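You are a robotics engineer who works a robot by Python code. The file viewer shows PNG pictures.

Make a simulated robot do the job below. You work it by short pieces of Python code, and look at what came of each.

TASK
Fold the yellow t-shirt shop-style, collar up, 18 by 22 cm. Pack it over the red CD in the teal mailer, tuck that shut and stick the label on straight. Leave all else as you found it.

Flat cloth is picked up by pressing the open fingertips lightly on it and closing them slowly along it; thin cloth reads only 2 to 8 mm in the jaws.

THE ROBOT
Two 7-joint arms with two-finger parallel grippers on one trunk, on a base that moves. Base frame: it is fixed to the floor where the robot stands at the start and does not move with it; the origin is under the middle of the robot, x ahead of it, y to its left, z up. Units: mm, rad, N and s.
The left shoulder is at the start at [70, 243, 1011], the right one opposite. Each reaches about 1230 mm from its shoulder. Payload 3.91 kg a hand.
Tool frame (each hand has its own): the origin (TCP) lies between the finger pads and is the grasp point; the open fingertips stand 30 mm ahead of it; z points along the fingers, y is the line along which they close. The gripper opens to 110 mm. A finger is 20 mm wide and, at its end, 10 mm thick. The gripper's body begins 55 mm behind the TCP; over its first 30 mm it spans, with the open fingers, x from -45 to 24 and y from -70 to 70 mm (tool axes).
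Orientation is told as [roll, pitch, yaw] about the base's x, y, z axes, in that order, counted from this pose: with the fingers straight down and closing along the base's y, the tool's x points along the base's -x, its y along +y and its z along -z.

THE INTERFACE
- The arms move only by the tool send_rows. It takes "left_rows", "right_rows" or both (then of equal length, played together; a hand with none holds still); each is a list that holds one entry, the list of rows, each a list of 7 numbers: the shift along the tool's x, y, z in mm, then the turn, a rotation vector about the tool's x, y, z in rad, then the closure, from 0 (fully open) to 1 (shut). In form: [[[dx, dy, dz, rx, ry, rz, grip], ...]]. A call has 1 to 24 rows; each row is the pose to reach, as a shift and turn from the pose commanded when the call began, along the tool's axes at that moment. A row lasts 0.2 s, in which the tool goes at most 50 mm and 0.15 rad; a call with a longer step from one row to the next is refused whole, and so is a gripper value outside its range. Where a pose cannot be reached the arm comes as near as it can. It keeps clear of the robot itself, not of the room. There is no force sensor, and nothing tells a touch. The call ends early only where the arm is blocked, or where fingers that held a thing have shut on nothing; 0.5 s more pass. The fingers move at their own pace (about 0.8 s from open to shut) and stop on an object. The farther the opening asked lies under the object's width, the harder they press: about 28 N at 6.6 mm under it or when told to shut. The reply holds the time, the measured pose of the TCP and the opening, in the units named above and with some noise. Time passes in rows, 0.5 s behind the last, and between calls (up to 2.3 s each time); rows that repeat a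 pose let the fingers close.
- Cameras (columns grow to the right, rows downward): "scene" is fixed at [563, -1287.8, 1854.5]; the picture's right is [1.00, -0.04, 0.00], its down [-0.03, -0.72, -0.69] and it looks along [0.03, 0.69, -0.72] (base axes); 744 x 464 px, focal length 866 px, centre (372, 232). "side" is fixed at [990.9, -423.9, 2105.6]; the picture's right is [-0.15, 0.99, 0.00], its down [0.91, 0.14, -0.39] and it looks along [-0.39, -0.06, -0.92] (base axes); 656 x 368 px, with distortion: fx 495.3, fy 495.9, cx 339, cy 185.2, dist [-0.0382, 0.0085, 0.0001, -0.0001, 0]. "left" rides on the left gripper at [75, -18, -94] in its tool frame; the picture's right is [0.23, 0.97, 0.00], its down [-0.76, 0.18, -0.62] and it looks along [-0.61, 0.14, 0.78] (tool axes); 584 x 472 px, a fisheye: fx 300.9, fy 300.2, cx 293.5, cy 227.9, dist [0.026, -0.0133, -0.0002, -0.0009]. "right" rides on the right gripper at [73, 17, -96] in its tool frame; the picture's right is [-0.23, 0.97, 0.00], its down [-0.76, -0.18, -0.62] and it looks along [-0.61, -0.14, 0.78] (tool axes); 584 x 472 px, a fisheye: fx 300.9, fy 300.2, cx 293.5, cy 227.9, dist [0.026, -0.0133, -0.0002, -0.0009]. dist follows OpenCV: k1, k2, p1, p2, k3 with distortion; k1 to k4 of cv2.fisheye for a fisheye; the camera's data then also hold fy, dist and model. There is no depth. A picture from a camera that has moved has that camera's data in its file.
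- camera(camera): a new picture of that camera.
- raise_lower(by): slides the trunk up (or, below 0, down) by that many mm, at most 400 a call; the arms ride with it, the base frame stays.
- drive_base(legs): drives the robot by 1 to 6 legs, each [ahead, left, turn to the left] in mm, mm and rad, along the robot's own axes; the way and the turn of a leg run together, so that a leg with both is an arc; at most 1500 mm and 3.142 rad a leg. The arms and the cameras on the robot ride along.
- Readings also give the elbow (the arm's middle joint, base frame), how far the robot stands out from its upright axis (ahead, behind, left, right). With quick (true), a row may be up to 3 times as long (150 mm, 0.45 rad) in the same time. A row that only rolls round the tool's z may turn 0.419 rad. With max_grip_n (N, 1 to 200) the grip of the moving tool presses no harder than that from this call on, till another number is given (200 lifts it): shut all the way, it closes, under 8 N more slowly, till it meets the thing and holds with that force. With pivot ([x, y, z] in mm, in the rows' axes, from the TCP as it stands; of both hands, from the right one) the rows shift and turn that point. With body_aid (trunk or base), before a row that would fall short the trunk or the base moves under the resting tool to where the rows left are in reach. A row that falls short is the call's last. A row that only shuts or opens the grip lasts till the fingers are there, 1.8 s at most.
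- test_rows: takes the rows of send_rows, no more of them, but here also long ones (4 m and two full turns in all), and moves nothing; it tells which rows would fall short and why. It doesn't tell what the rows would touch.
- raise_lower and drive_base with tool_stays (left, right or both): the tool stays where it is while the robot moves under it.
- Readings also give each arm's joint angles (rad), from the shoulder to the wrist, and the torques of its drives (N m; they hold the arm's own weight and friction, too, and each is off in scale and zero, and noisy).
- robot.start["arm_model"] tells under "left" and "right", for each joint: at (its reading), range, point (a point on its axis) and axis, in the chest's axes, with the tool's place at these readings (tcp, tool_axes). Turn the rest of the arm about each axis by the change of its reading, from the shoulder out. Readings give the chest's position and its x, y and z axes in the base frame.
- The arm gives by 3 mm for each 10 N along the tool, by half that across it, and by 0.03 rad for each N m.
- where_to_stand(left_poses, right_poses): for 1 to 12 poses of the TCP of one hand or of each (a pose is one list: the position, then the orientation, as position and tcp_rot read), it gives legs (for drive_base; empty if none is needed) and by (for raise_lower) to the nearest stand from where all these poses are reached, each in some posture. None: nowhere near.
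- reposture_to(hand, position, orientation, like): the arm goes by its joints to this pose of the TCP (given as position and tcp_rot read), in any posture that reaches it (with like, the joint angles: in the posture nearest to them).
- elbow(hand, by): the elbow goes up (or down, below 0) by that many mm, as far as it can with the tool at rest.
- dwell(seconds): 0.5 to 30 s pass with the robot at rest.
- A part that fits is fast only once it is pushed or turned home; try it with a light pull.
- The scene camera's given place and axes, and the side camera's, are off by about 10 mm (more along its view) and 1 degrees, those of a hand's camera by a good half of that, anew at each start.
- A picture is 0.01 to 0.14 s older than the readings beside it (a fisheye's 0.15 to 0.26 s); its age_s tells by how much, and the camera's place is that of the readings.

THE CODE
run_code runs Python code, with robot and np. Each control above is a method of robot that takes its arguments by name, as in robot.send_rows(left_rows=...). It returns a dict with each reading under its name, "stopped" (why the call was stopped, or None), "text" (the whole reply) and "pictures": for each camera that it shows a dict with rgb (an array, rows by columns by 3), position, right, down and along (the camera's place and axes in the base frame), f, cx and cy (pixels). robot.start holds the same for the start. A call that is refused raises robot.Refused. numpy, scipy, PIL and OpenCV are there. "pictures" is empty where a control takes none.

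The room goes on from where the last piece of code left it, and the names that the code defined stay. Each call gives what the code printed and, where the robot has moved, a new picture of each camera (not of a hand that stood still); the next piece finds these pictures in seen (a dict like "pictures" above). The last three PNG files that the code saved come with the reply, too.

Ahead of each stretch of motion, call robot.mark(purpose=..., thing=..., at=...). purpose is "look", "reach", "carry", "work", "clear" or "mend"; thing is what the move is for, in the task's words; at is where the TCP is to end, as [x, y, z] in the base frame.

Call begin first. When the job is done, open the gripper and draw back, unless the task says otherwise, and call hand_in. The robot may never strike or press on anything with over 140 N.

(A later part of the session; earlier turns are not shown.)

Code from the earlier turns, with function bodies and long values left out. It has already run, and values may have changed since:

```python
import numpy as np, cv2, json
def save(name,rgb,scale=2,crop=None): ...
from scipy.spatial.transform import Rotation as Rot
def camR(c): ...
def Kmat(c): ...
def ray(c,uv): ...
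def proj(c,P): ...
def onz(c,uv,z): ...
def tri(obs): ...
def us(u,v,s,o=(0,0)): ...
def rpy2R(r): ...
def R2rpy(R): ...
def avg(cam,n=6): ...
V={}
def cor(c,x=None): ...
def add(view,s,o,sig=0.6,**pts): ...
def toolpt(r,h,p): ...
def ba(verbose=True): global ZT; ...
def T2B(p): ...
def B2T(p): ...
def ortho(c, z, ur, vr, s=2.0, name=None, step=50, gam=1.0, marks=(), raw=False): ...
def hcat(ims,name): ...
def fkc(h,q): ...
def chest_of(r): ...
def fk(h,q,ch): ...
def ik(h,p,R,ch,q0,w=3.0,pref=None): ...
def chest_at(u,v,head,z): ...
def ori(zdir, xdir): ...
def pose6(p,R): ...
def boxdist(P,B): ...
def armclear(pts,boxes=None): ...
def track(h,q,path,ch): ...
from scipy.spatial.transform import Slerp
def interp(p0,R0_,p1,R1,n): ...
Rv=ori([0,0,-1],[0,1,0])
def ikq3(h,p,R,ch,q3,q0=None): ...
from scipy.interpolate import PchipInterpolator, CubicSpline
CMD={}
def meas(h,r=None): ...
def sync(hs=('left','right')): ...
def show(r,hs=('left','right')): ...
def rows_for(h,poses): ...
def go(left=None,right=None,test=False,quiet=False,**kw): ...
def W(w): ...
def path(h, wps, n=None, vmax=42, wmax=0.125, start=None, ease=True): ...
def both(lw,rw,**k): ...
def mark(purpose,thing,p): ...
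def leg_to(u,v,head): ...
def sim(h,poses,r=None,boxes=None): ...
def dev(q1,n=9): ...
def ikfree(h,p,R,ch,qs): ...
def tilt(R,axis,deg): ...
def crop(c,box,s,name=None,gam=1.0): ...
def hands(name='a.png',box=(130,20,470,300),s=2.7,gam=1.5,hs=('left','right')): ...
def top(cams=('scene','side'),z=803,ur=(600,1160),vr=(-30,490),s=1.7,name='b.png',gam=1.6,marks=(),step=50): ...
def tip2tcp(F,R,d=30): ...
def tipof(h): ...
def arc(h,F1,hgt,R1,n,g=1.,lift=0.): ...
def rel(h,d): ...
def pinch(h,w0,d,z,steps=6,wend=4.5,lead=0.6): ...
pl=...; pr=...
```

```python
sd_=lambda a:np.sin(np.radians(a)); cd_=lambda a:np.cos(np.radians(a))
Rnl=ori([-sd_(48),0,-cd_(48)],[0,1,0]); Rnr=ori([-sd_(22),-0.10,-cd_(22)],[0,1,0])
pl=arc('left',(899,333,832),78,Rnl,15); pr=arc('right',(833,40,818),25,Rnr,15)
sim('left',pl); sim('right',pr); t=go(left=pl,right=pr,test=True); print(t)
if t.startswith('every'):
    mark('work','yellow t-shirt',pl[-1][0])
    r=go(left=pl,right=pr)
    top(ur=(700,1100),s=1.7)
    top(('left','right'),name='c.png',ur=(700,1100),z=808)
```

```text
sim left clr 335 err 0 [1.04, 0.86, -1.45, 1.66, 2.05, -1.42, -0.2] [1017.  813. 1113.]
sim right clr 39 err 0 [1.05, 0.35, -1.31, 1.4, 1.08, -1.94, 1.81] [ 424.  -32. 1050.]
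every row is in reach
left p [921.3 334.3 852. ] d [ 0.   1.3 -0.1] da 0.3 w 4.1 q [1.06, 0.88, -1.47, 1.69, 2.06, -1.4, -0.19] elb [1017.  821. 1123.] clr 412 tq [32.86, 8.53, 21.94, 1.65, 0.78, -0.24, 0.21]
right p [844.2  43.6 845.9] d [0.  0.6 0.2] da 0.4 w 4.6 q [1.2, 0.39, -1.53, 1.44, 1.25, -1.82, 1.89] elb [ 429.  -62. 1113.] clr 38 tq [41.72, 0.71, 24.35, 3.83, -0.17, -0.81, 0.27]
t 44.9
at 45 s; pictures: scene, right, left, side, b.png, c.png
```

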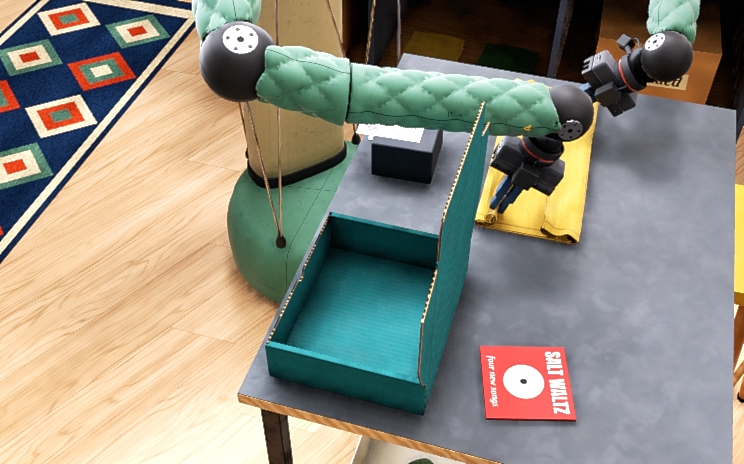

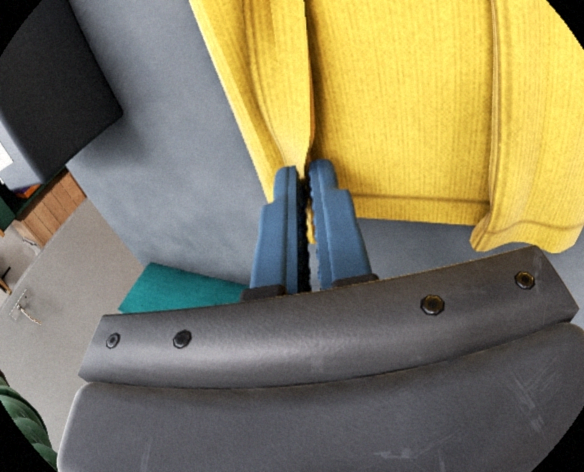

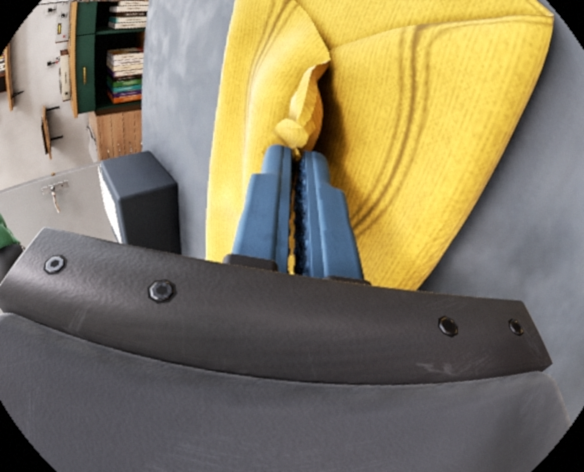

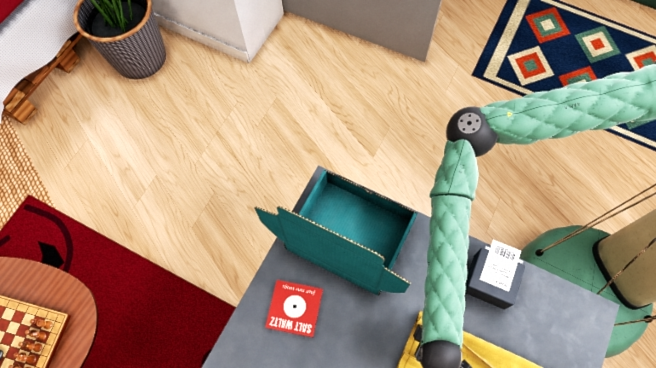

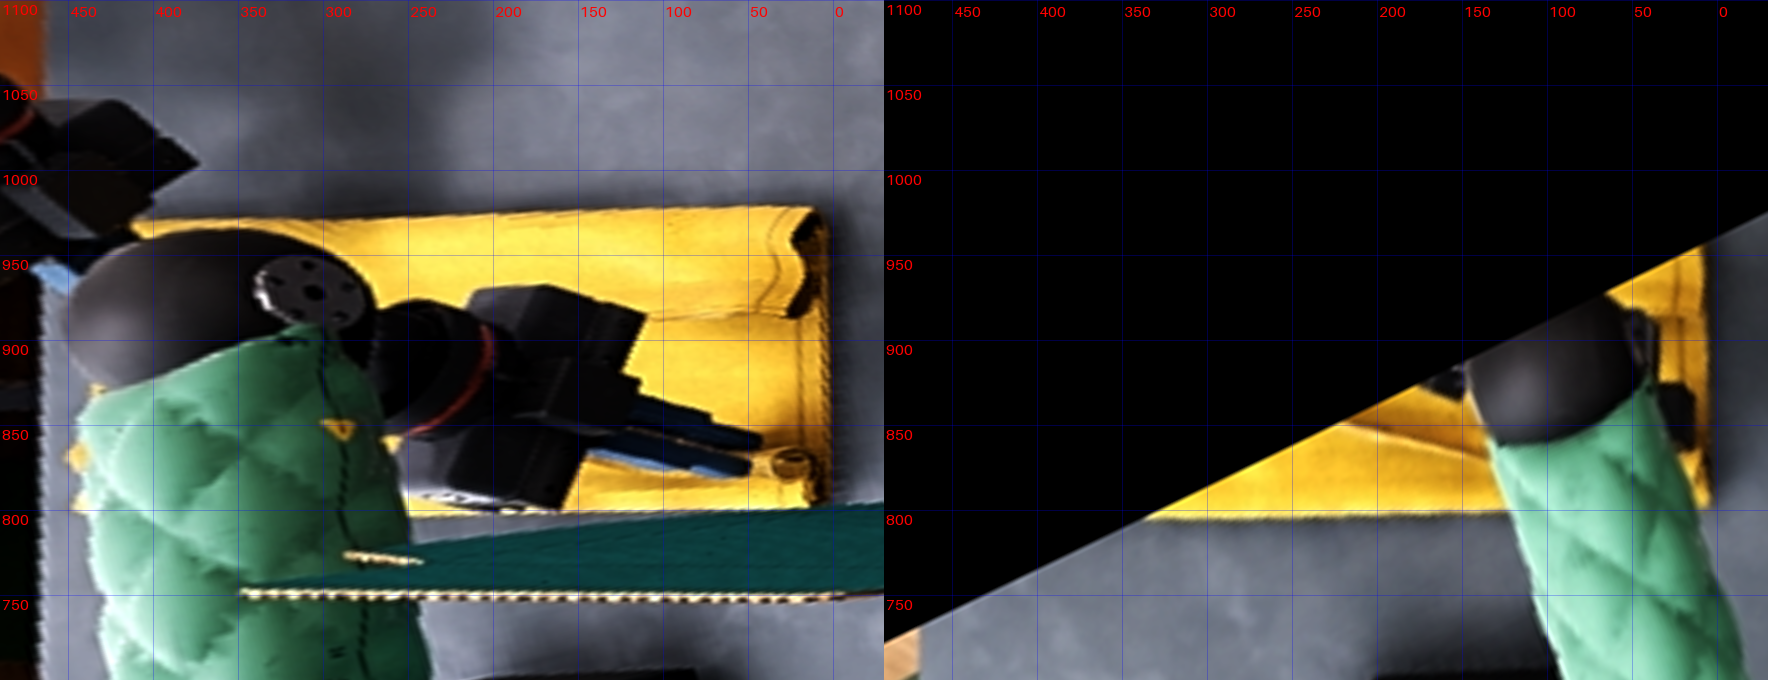

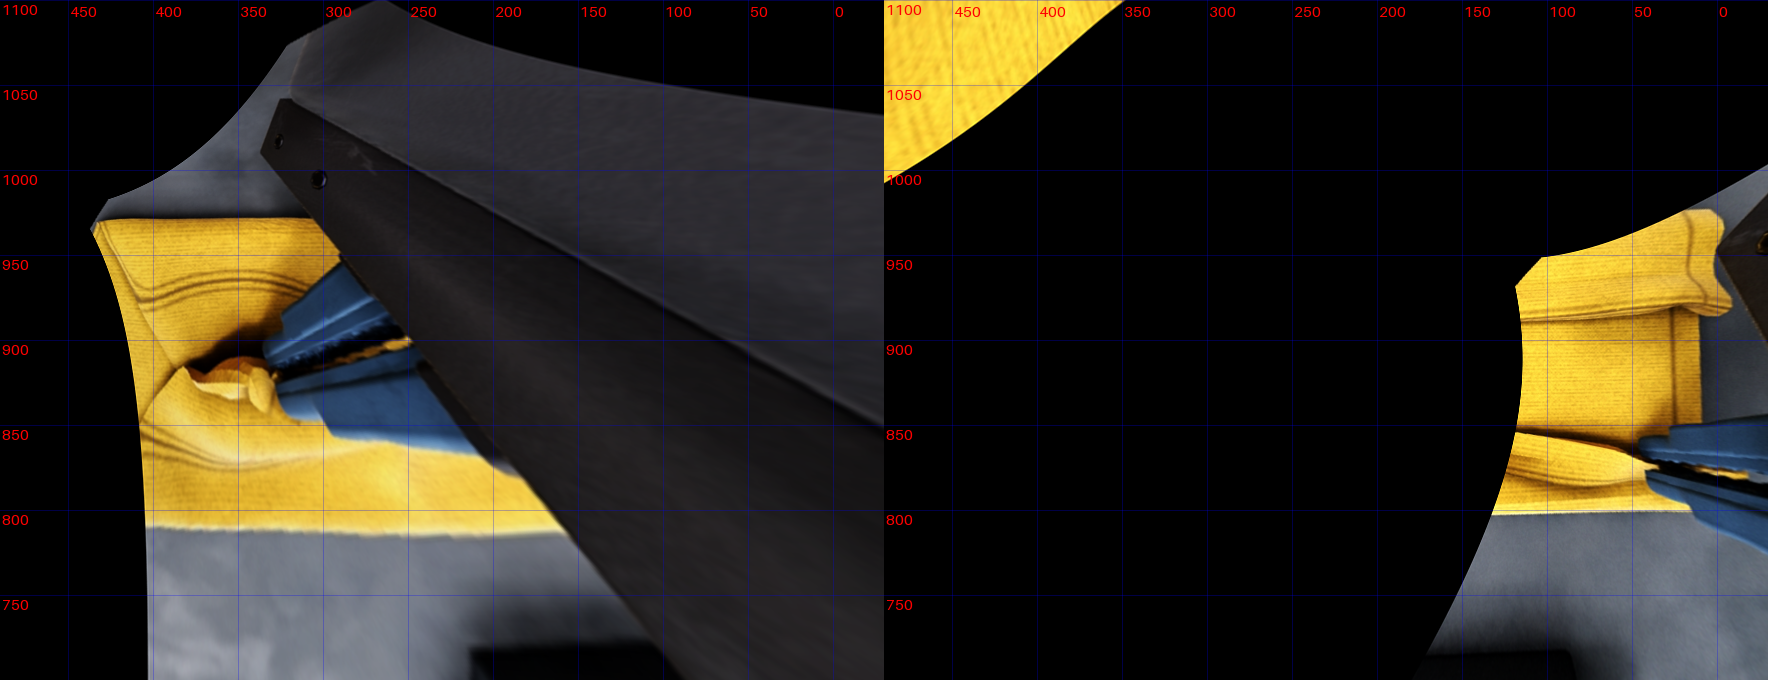

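```python
l0=[(rel('left',(-2,0,3)),Rnl,W(18)),(rel('left',(2,0,7)),Rnl,W(30)),(rel('left',(12,0,10)),Rnl,W(36))]
r0=[(rel('right',(-2,0,2)),Rnr,W(18)),(rel('right',(2,0,4)),Rnr,W(30)),(rel('right',(10,1,9)),Rnr,W(36))]
RL=ori([-sd_(5),0,-1],[1,0,0]); RR=ori([sd_(5),0,-1],[-1,0,0])
lw=[(rel('left',(45,0,35)),Rnl,W(40)),((985,200,915),Rot.from_matrix([Rnl,RL]).mean().as_matrix()),((962,40,885),RL,W(50))]
rw=[(rel('right',(24,12,42)),Rnr,W(40)),((835,75,900),Rot.from_matrix([Rnr,RR]).mean().as_matrix()),((819,42,885),RR,W(50))]
n=17
pl=l0+path('left',lw,n=n,start=l0[-1]); pr=r0+path('right',rw,n=n,start=r0[-1])
sim('left',pl); sim('right',pr); t=go(left=pl,right=pr,test=True); print(t)
if t.startswith('every'):
    mark('reach','yellow t-shirt',[957,36,833])
    r=go(left=pl,right=pr)
    top(('scene',),ur=(740,1030),s=3.3,gam=1.8)
    top(('left','right'),name='c.png',ur=(740,1030),vr=(-40,260),s=3,z=808)
```

```text
sim left clr 136 err 0 [1.3, 0.37, -1.56, 1.3, 1.43, -1.41, -1.48] [ 995.  533. 1158.]
sim right clr 32 err 0 [1.24, 0.61, -1.56, 1.72, 1.25, -1.35, 0.4] [ 334. -115. 1153.]
every row is in reach
left p [962.4  40.1 884.8] d [ 0.4  0.1 -0.2] da 0.3 w 49.9 q [1.29, 0.39, -1.54, 1.34, 1.42, -1.42, -1.46] elb [ 993.  543. 1158.] clr 138 tq [45.36, 1.31, 21.92, 1.08, 0.19, -0.05, 0.24]
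right p [819.1  42.  885.1] d [0.1 0.  0.1] da 0.3 w 51.1 q [1.29, 0.61, -1.61, 1.74, 1.26, -1.34, 0.43] elb [ 331. -120. 1169.] clr 48 tq [38.33, 3.49, 26.55, 2.22, -0.3, -0.28, 0.1]
t 50.8
at 51 s; pictures: scene, right, left, side, b.png, c.png
```

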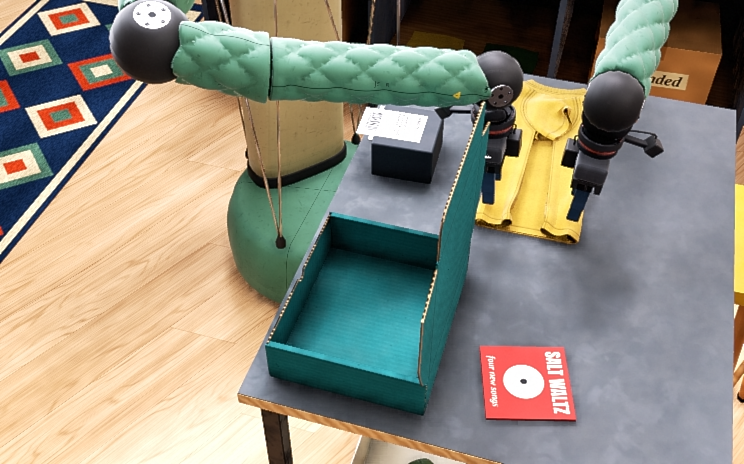

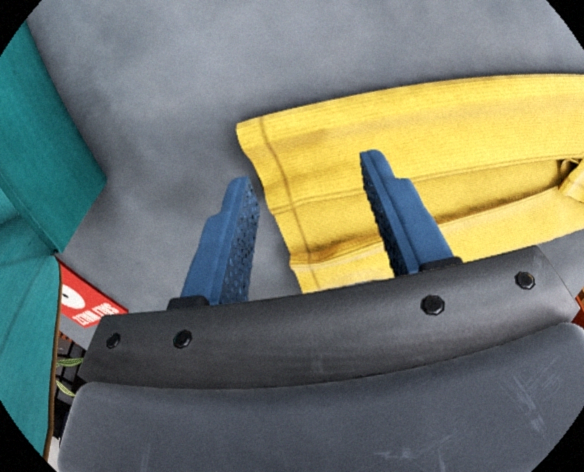

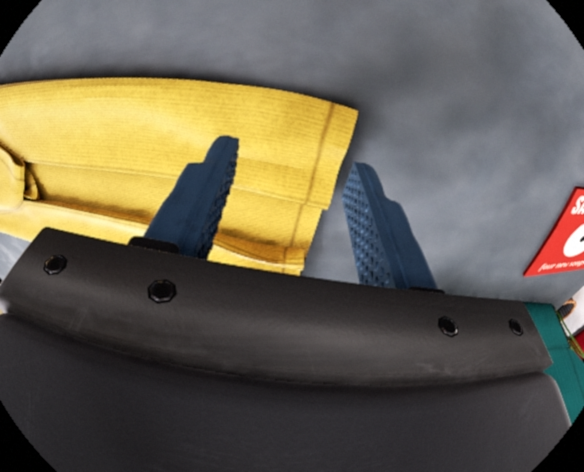

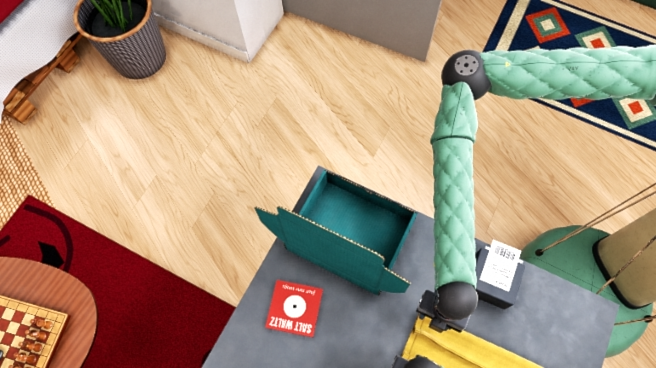

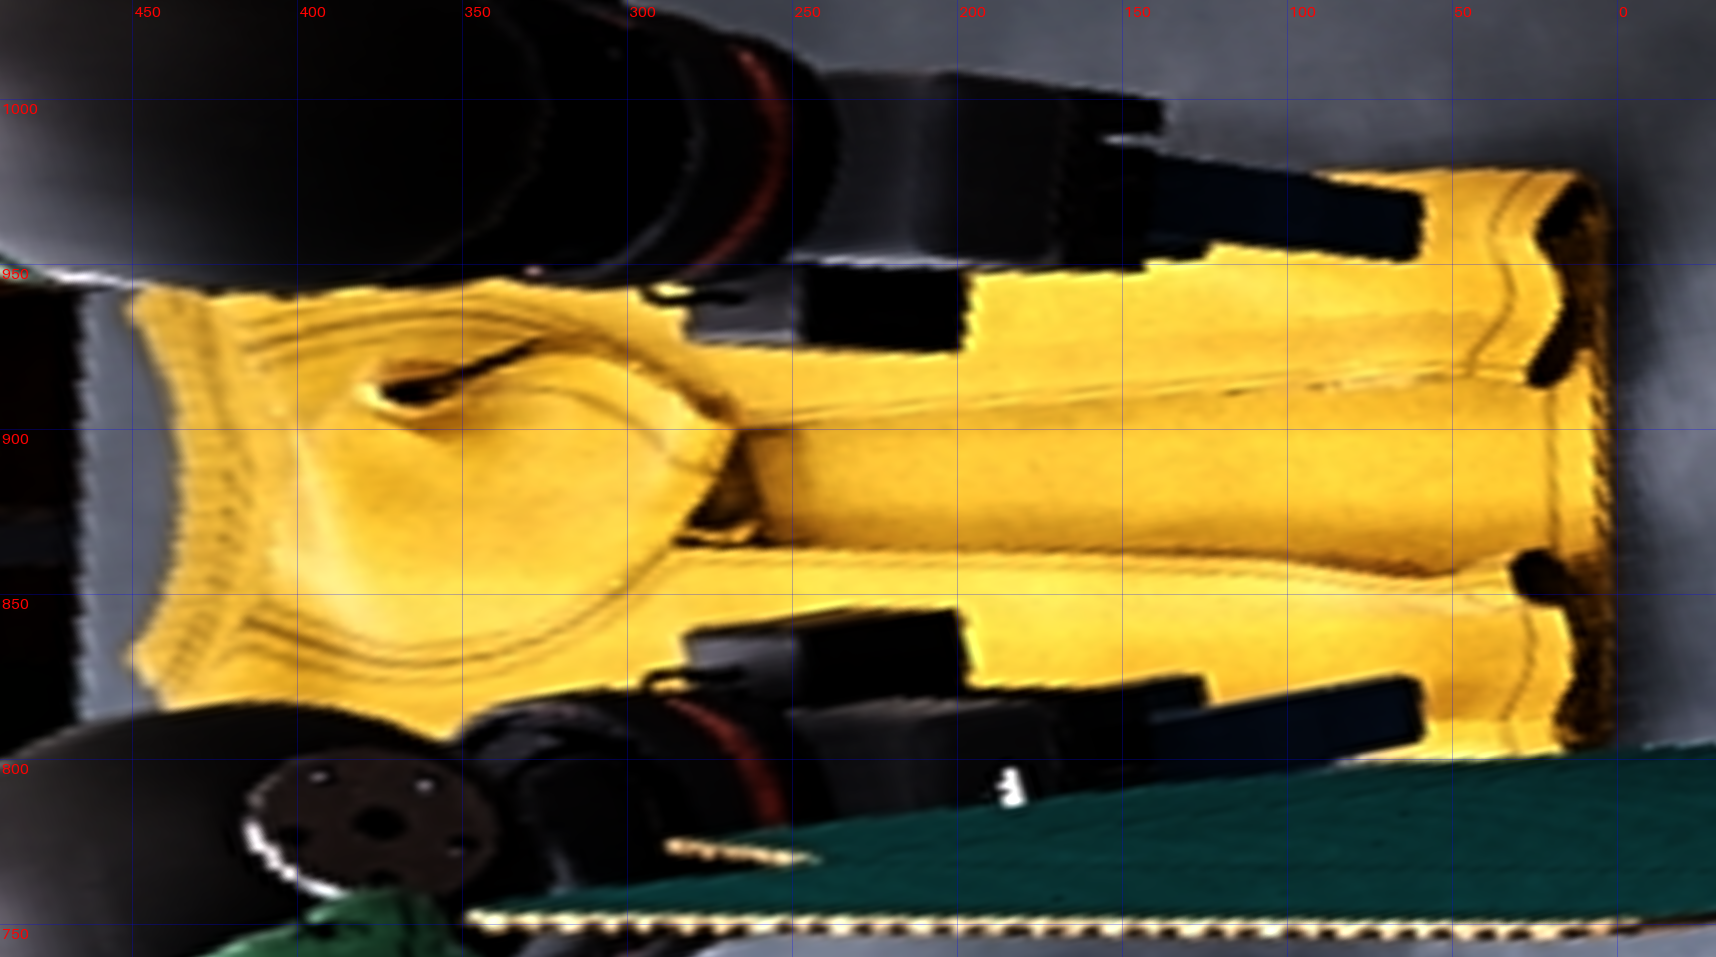

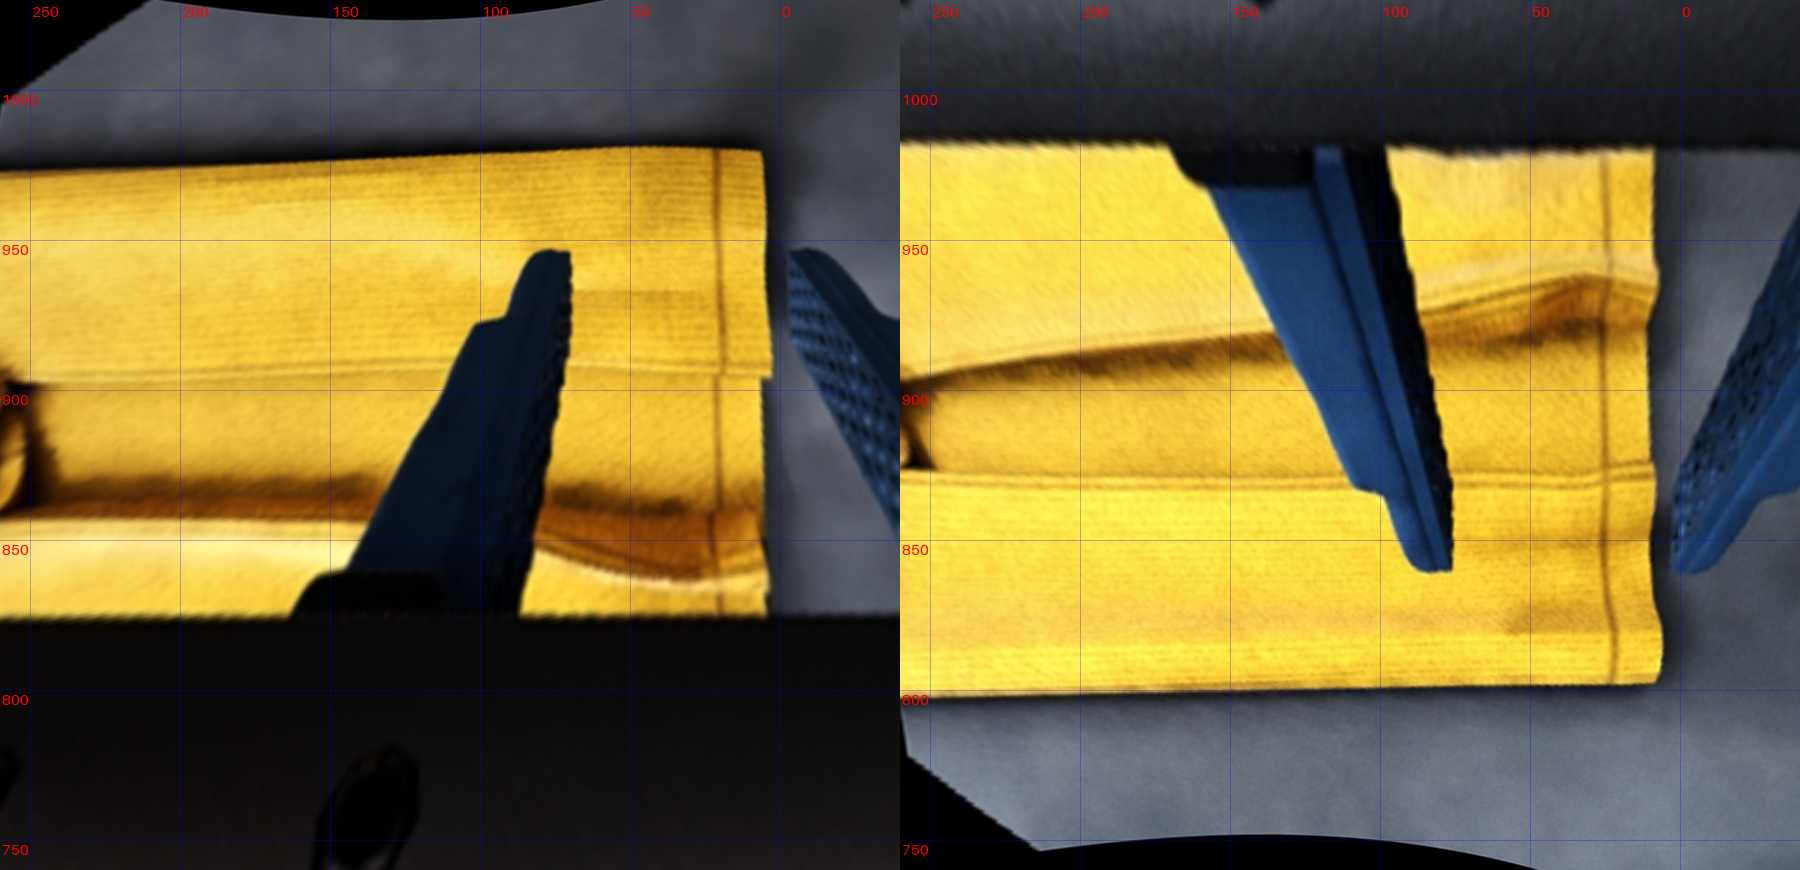

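```python
pl,pr=both([((960,41,846),RL),((960,41,834),RL)],[((822,41,846),RR),((822,41,834),RR)],vmax=14)
r=go(left=pl,right=pr)
hands()
```

```text
left p [960.7  41.3 834.9] d [0.7 0.3 0.9] da 0.2 w 49.9 q [1.25, 0.37, -1.56, 1.29, 1.39, -1.37, -1.48] elb [ 984.  539. 1136.] clr 136 tq [42.8, 0.9, 19.88, 0.37, 0.18, 0.11, 0.1]
right p [822.2  41.7 835.5] d [0.2 0.7 1.5] da 0.3 w 49.9 q [1.25, 0.59, -1.64, 1.69, 1.23, -1.28, 0.42] elb [ 338. -112. 1147.] clr 45 tq [35.7, 2.56, 21.78, 1.39, -0.4, -0.26, 0.05]
t 52.5
at 53 s; pictures: scene, right, left, side, a.png
```

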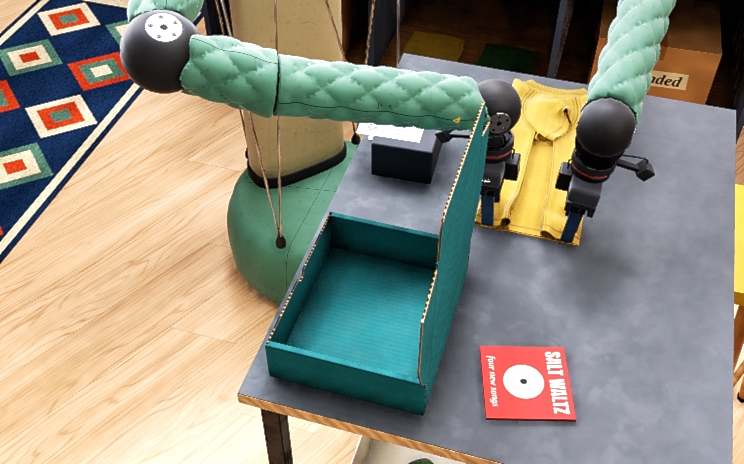

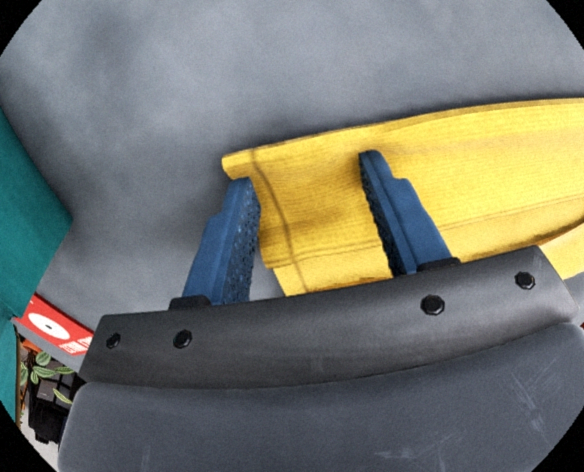

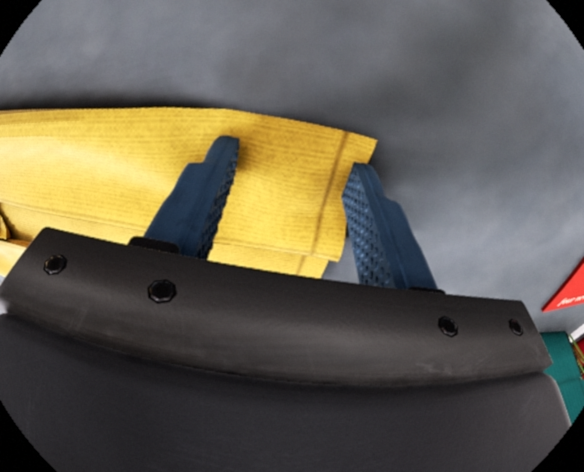

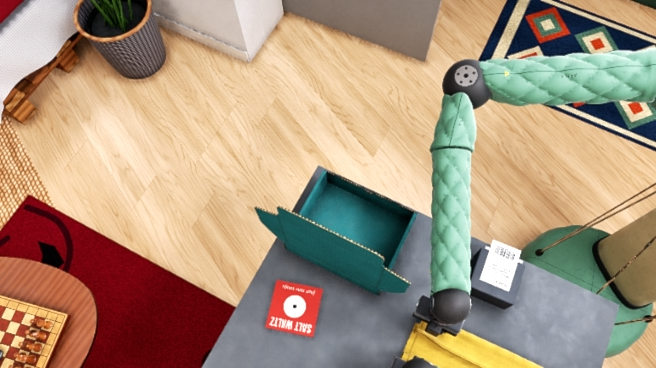

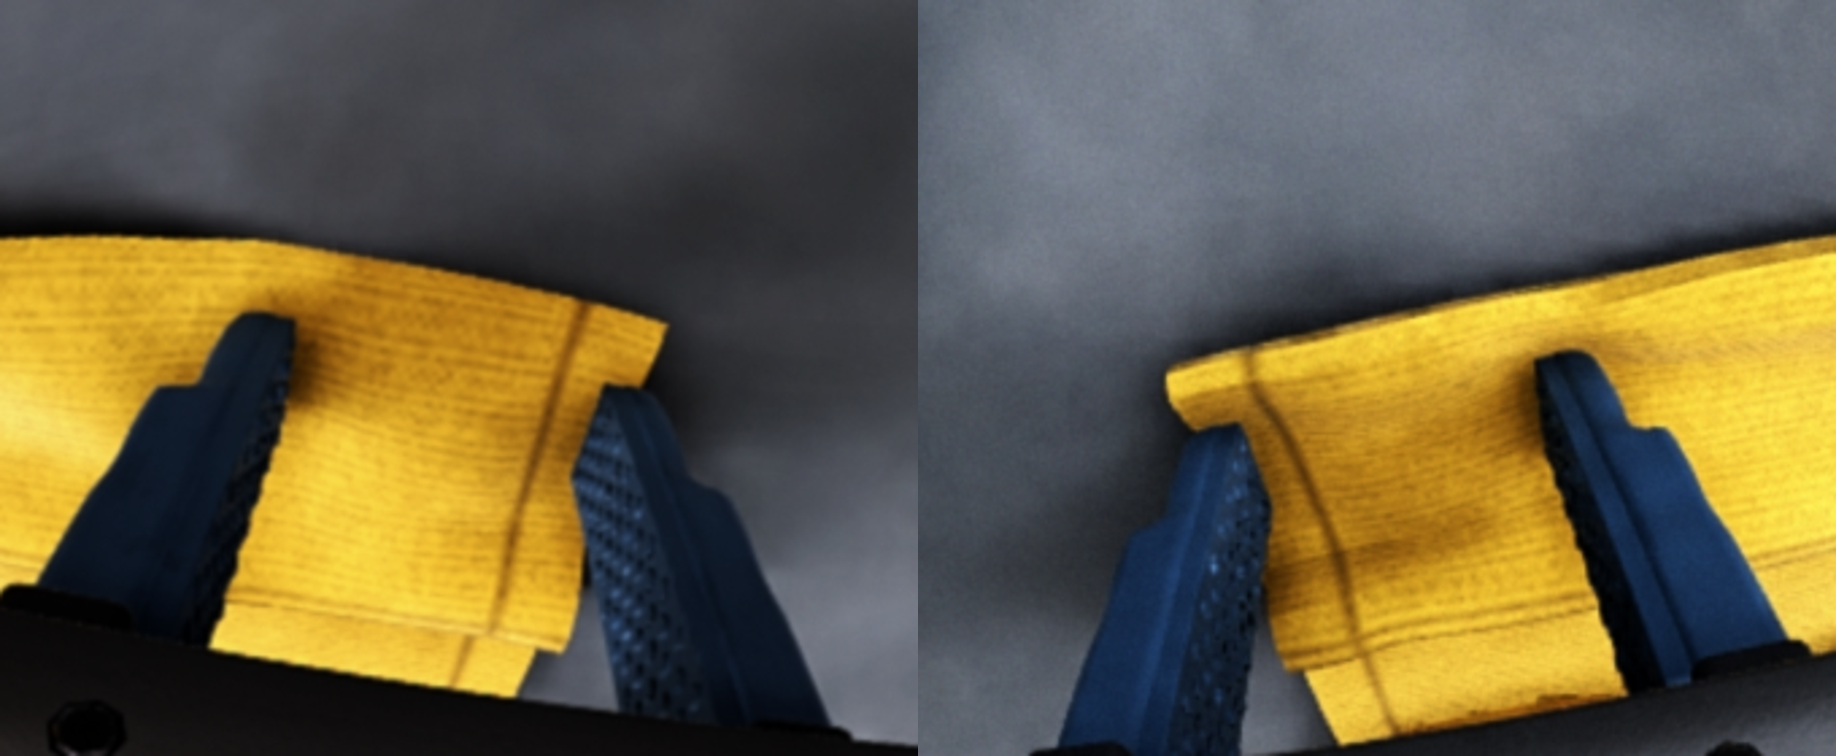

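```python
mark('work','yellow t-shirt',[960,61,833])
r=go(left=pinch('left',50,(0,1,0),832.5,steps=7,wend=10),right=pinch('right',50,(0,1,0),832.8,steps=7,wend=10))
hands()
top(('scene',),ur=(740,1030),s=3.3,gam=1.8)
```

```text
left p [960.2  60.6 834.5] d [ 0.2 -0.4  2. ] da 0.5 w 5.3 q [1.24, 0.41, -1.56, 1.35, 1.38, -1.36, -1.47] elb [ 992.  559. 1135.] clr 148 tq [40.14, 2.62, 18.68, 1.0, 0.08, -0.31, 0.23]
right p [822.3  60.9 835.2] d [ 0.3 -0.1  2.4] da 0.2 w 7.6 q [1.24, 0.57, -1.64, 1.71, 1.2, -1.29, 0.46] elb [ 343. -109. 1143.] clr 63 tq [33.73, 1.36, 21.77, 2.65, 0.16, 0.1, 0.18]
t 54.8
at 55 s; pictures: scene, right, left, side, a.png, b.png
```

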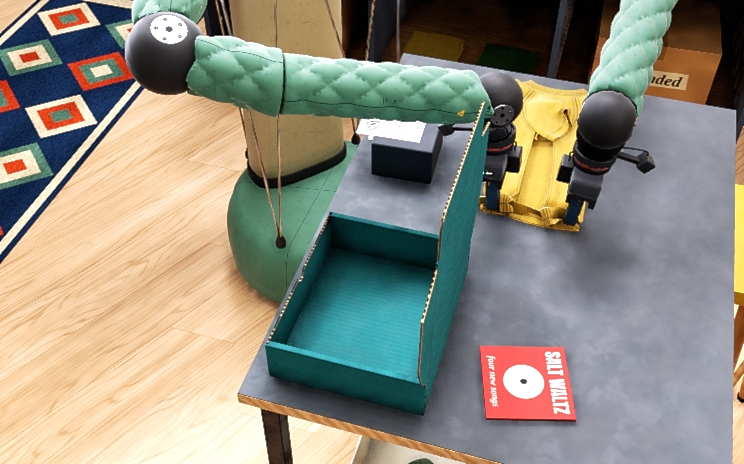

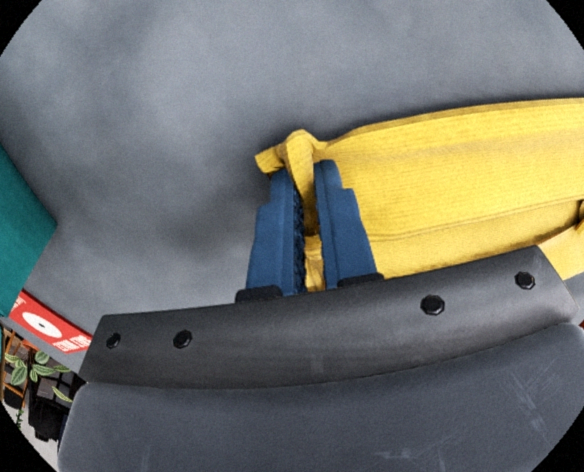

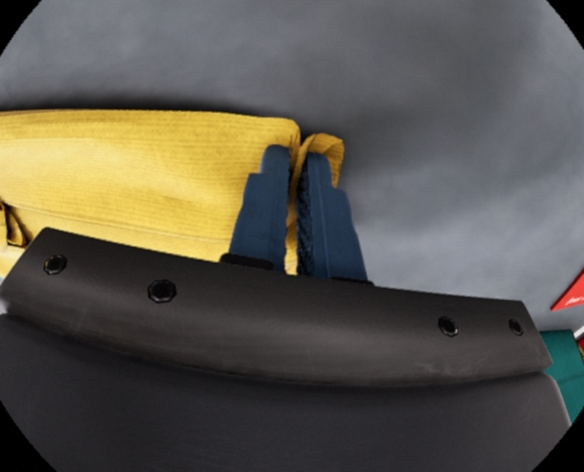

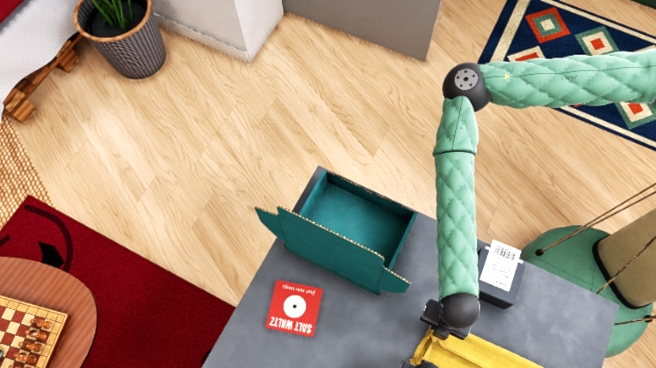

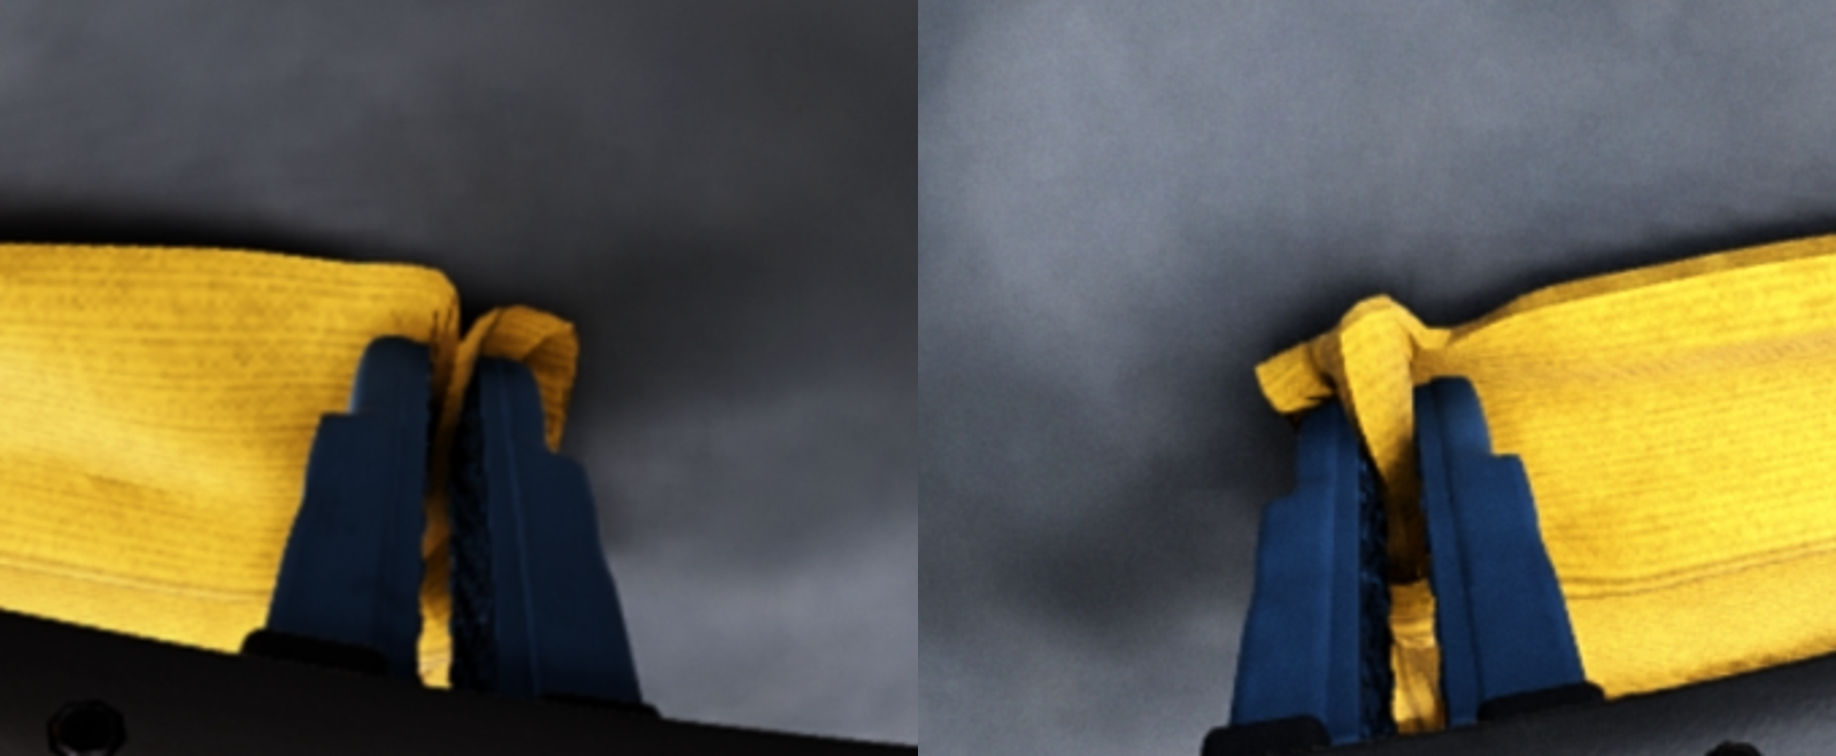

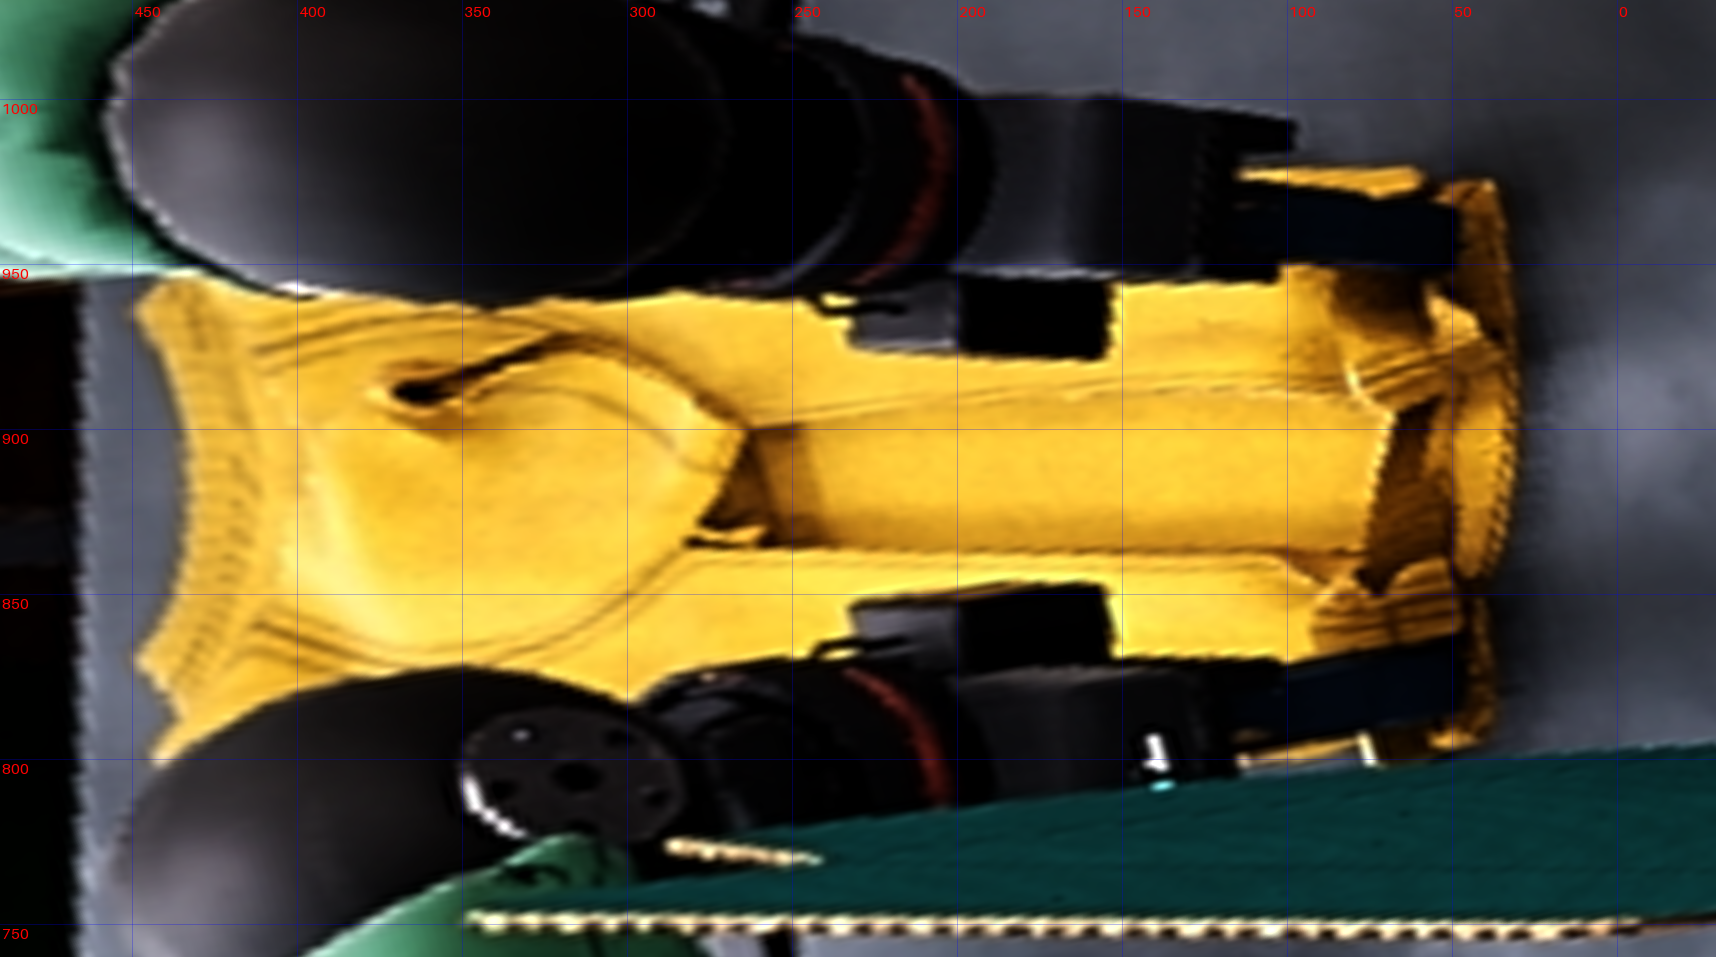

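```python
def tippath(h,dpts,R1,n,g=1.,rot=(0.1,0.9)):
    F0=tipof(h); P=np.array([(0,0,0)]+list(dpts),float); s=np.r_[0,np.cumsum(np.linalg.norm(np.diff(P,axis=0),axis=1))]; s/=s[-1]
    f=CubicSpline(s,P,bc_type='natural'); sl=Slerp([0,1],Rot.from_matrix([CMD[h][1],R1])); out=[]
    for t in np.linspace(0,1,n+1)[1:]:
        t=0.5*t+0.5*(3*t*t-2*t**3); R=sl(np.clip((t-rot[0])/(rot[1]-rot[0]),0,1)).as_matrix(); out.append((tip2tcp(F0+f(t),R),R,g))
    return out
RL2=tilt(RL,[1,0,0],-38); RR2=tilt(RR,[1,0,0],-38); print(B2T(RL2[:,2]).round(2).tolist())
d=[(0,22,42),(-1,75,90),(-3,155,113),(-4,232,94),(-5,290,57),(-6,325,34)]
pl=tippath('left',d,RL2,20); pr=tippath('right',d,RR2,20)
sim('left',pl); sim('right',pr); t=go(left=pl,right=pr,test=True); print(t)
if t.startswith('every'):
    mark('work','yellow t-shirt',pl[-1][0])
    r=go(left=pl,right=pr)
    top(('scene',),ur=(740,1030),vr=(150,520),s=4,gam=1.8)
    top(('left','right'),name='c.png',ur=(740,1030),vr=(190,490),s=3,z=812)
```

```text
[-0.09, -0.61, -0.79]
sim left clr 149 err 0 [0.95, 1.23, -1.47, 2.1, 1.19, -0.6, -1.54] [ 980.  993. 1175.]
sim right clr 61 err 0 [1.28, -0.03, -1.91, 1.84, 0.88, -1.94, 1.18] [ 605.   77. 1134.]
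every row is in reach
left p [953.8 405.9 859. ] d [-0.2  1.5 -1.2] da 0.4 w 4.8 q [0.96, 1.23, -1.48, 2.12, 1.16, -0.6, -1.51] elb [ 976.  998. 1179.] clr 549 tq [21.75, 12.57, 20.39, 3.8, -0.02, 0.63, 0.13]
right p [816.1 405.  860. ] d [ 0.1  0.6 -0.5] da 0.2 w 7.1 q [1.44, -0.09, -2.03, 1.86, 1.03, -1.81, 1.29] elb [ 632.   91. 1211.] clr 208 tq [33.89, -1.49, 23.29, 2.36, -0.56, -0.98, 0.1]
t 59.9
at 62 s; pictures: scene, right, left, side, b.png, c.png
```

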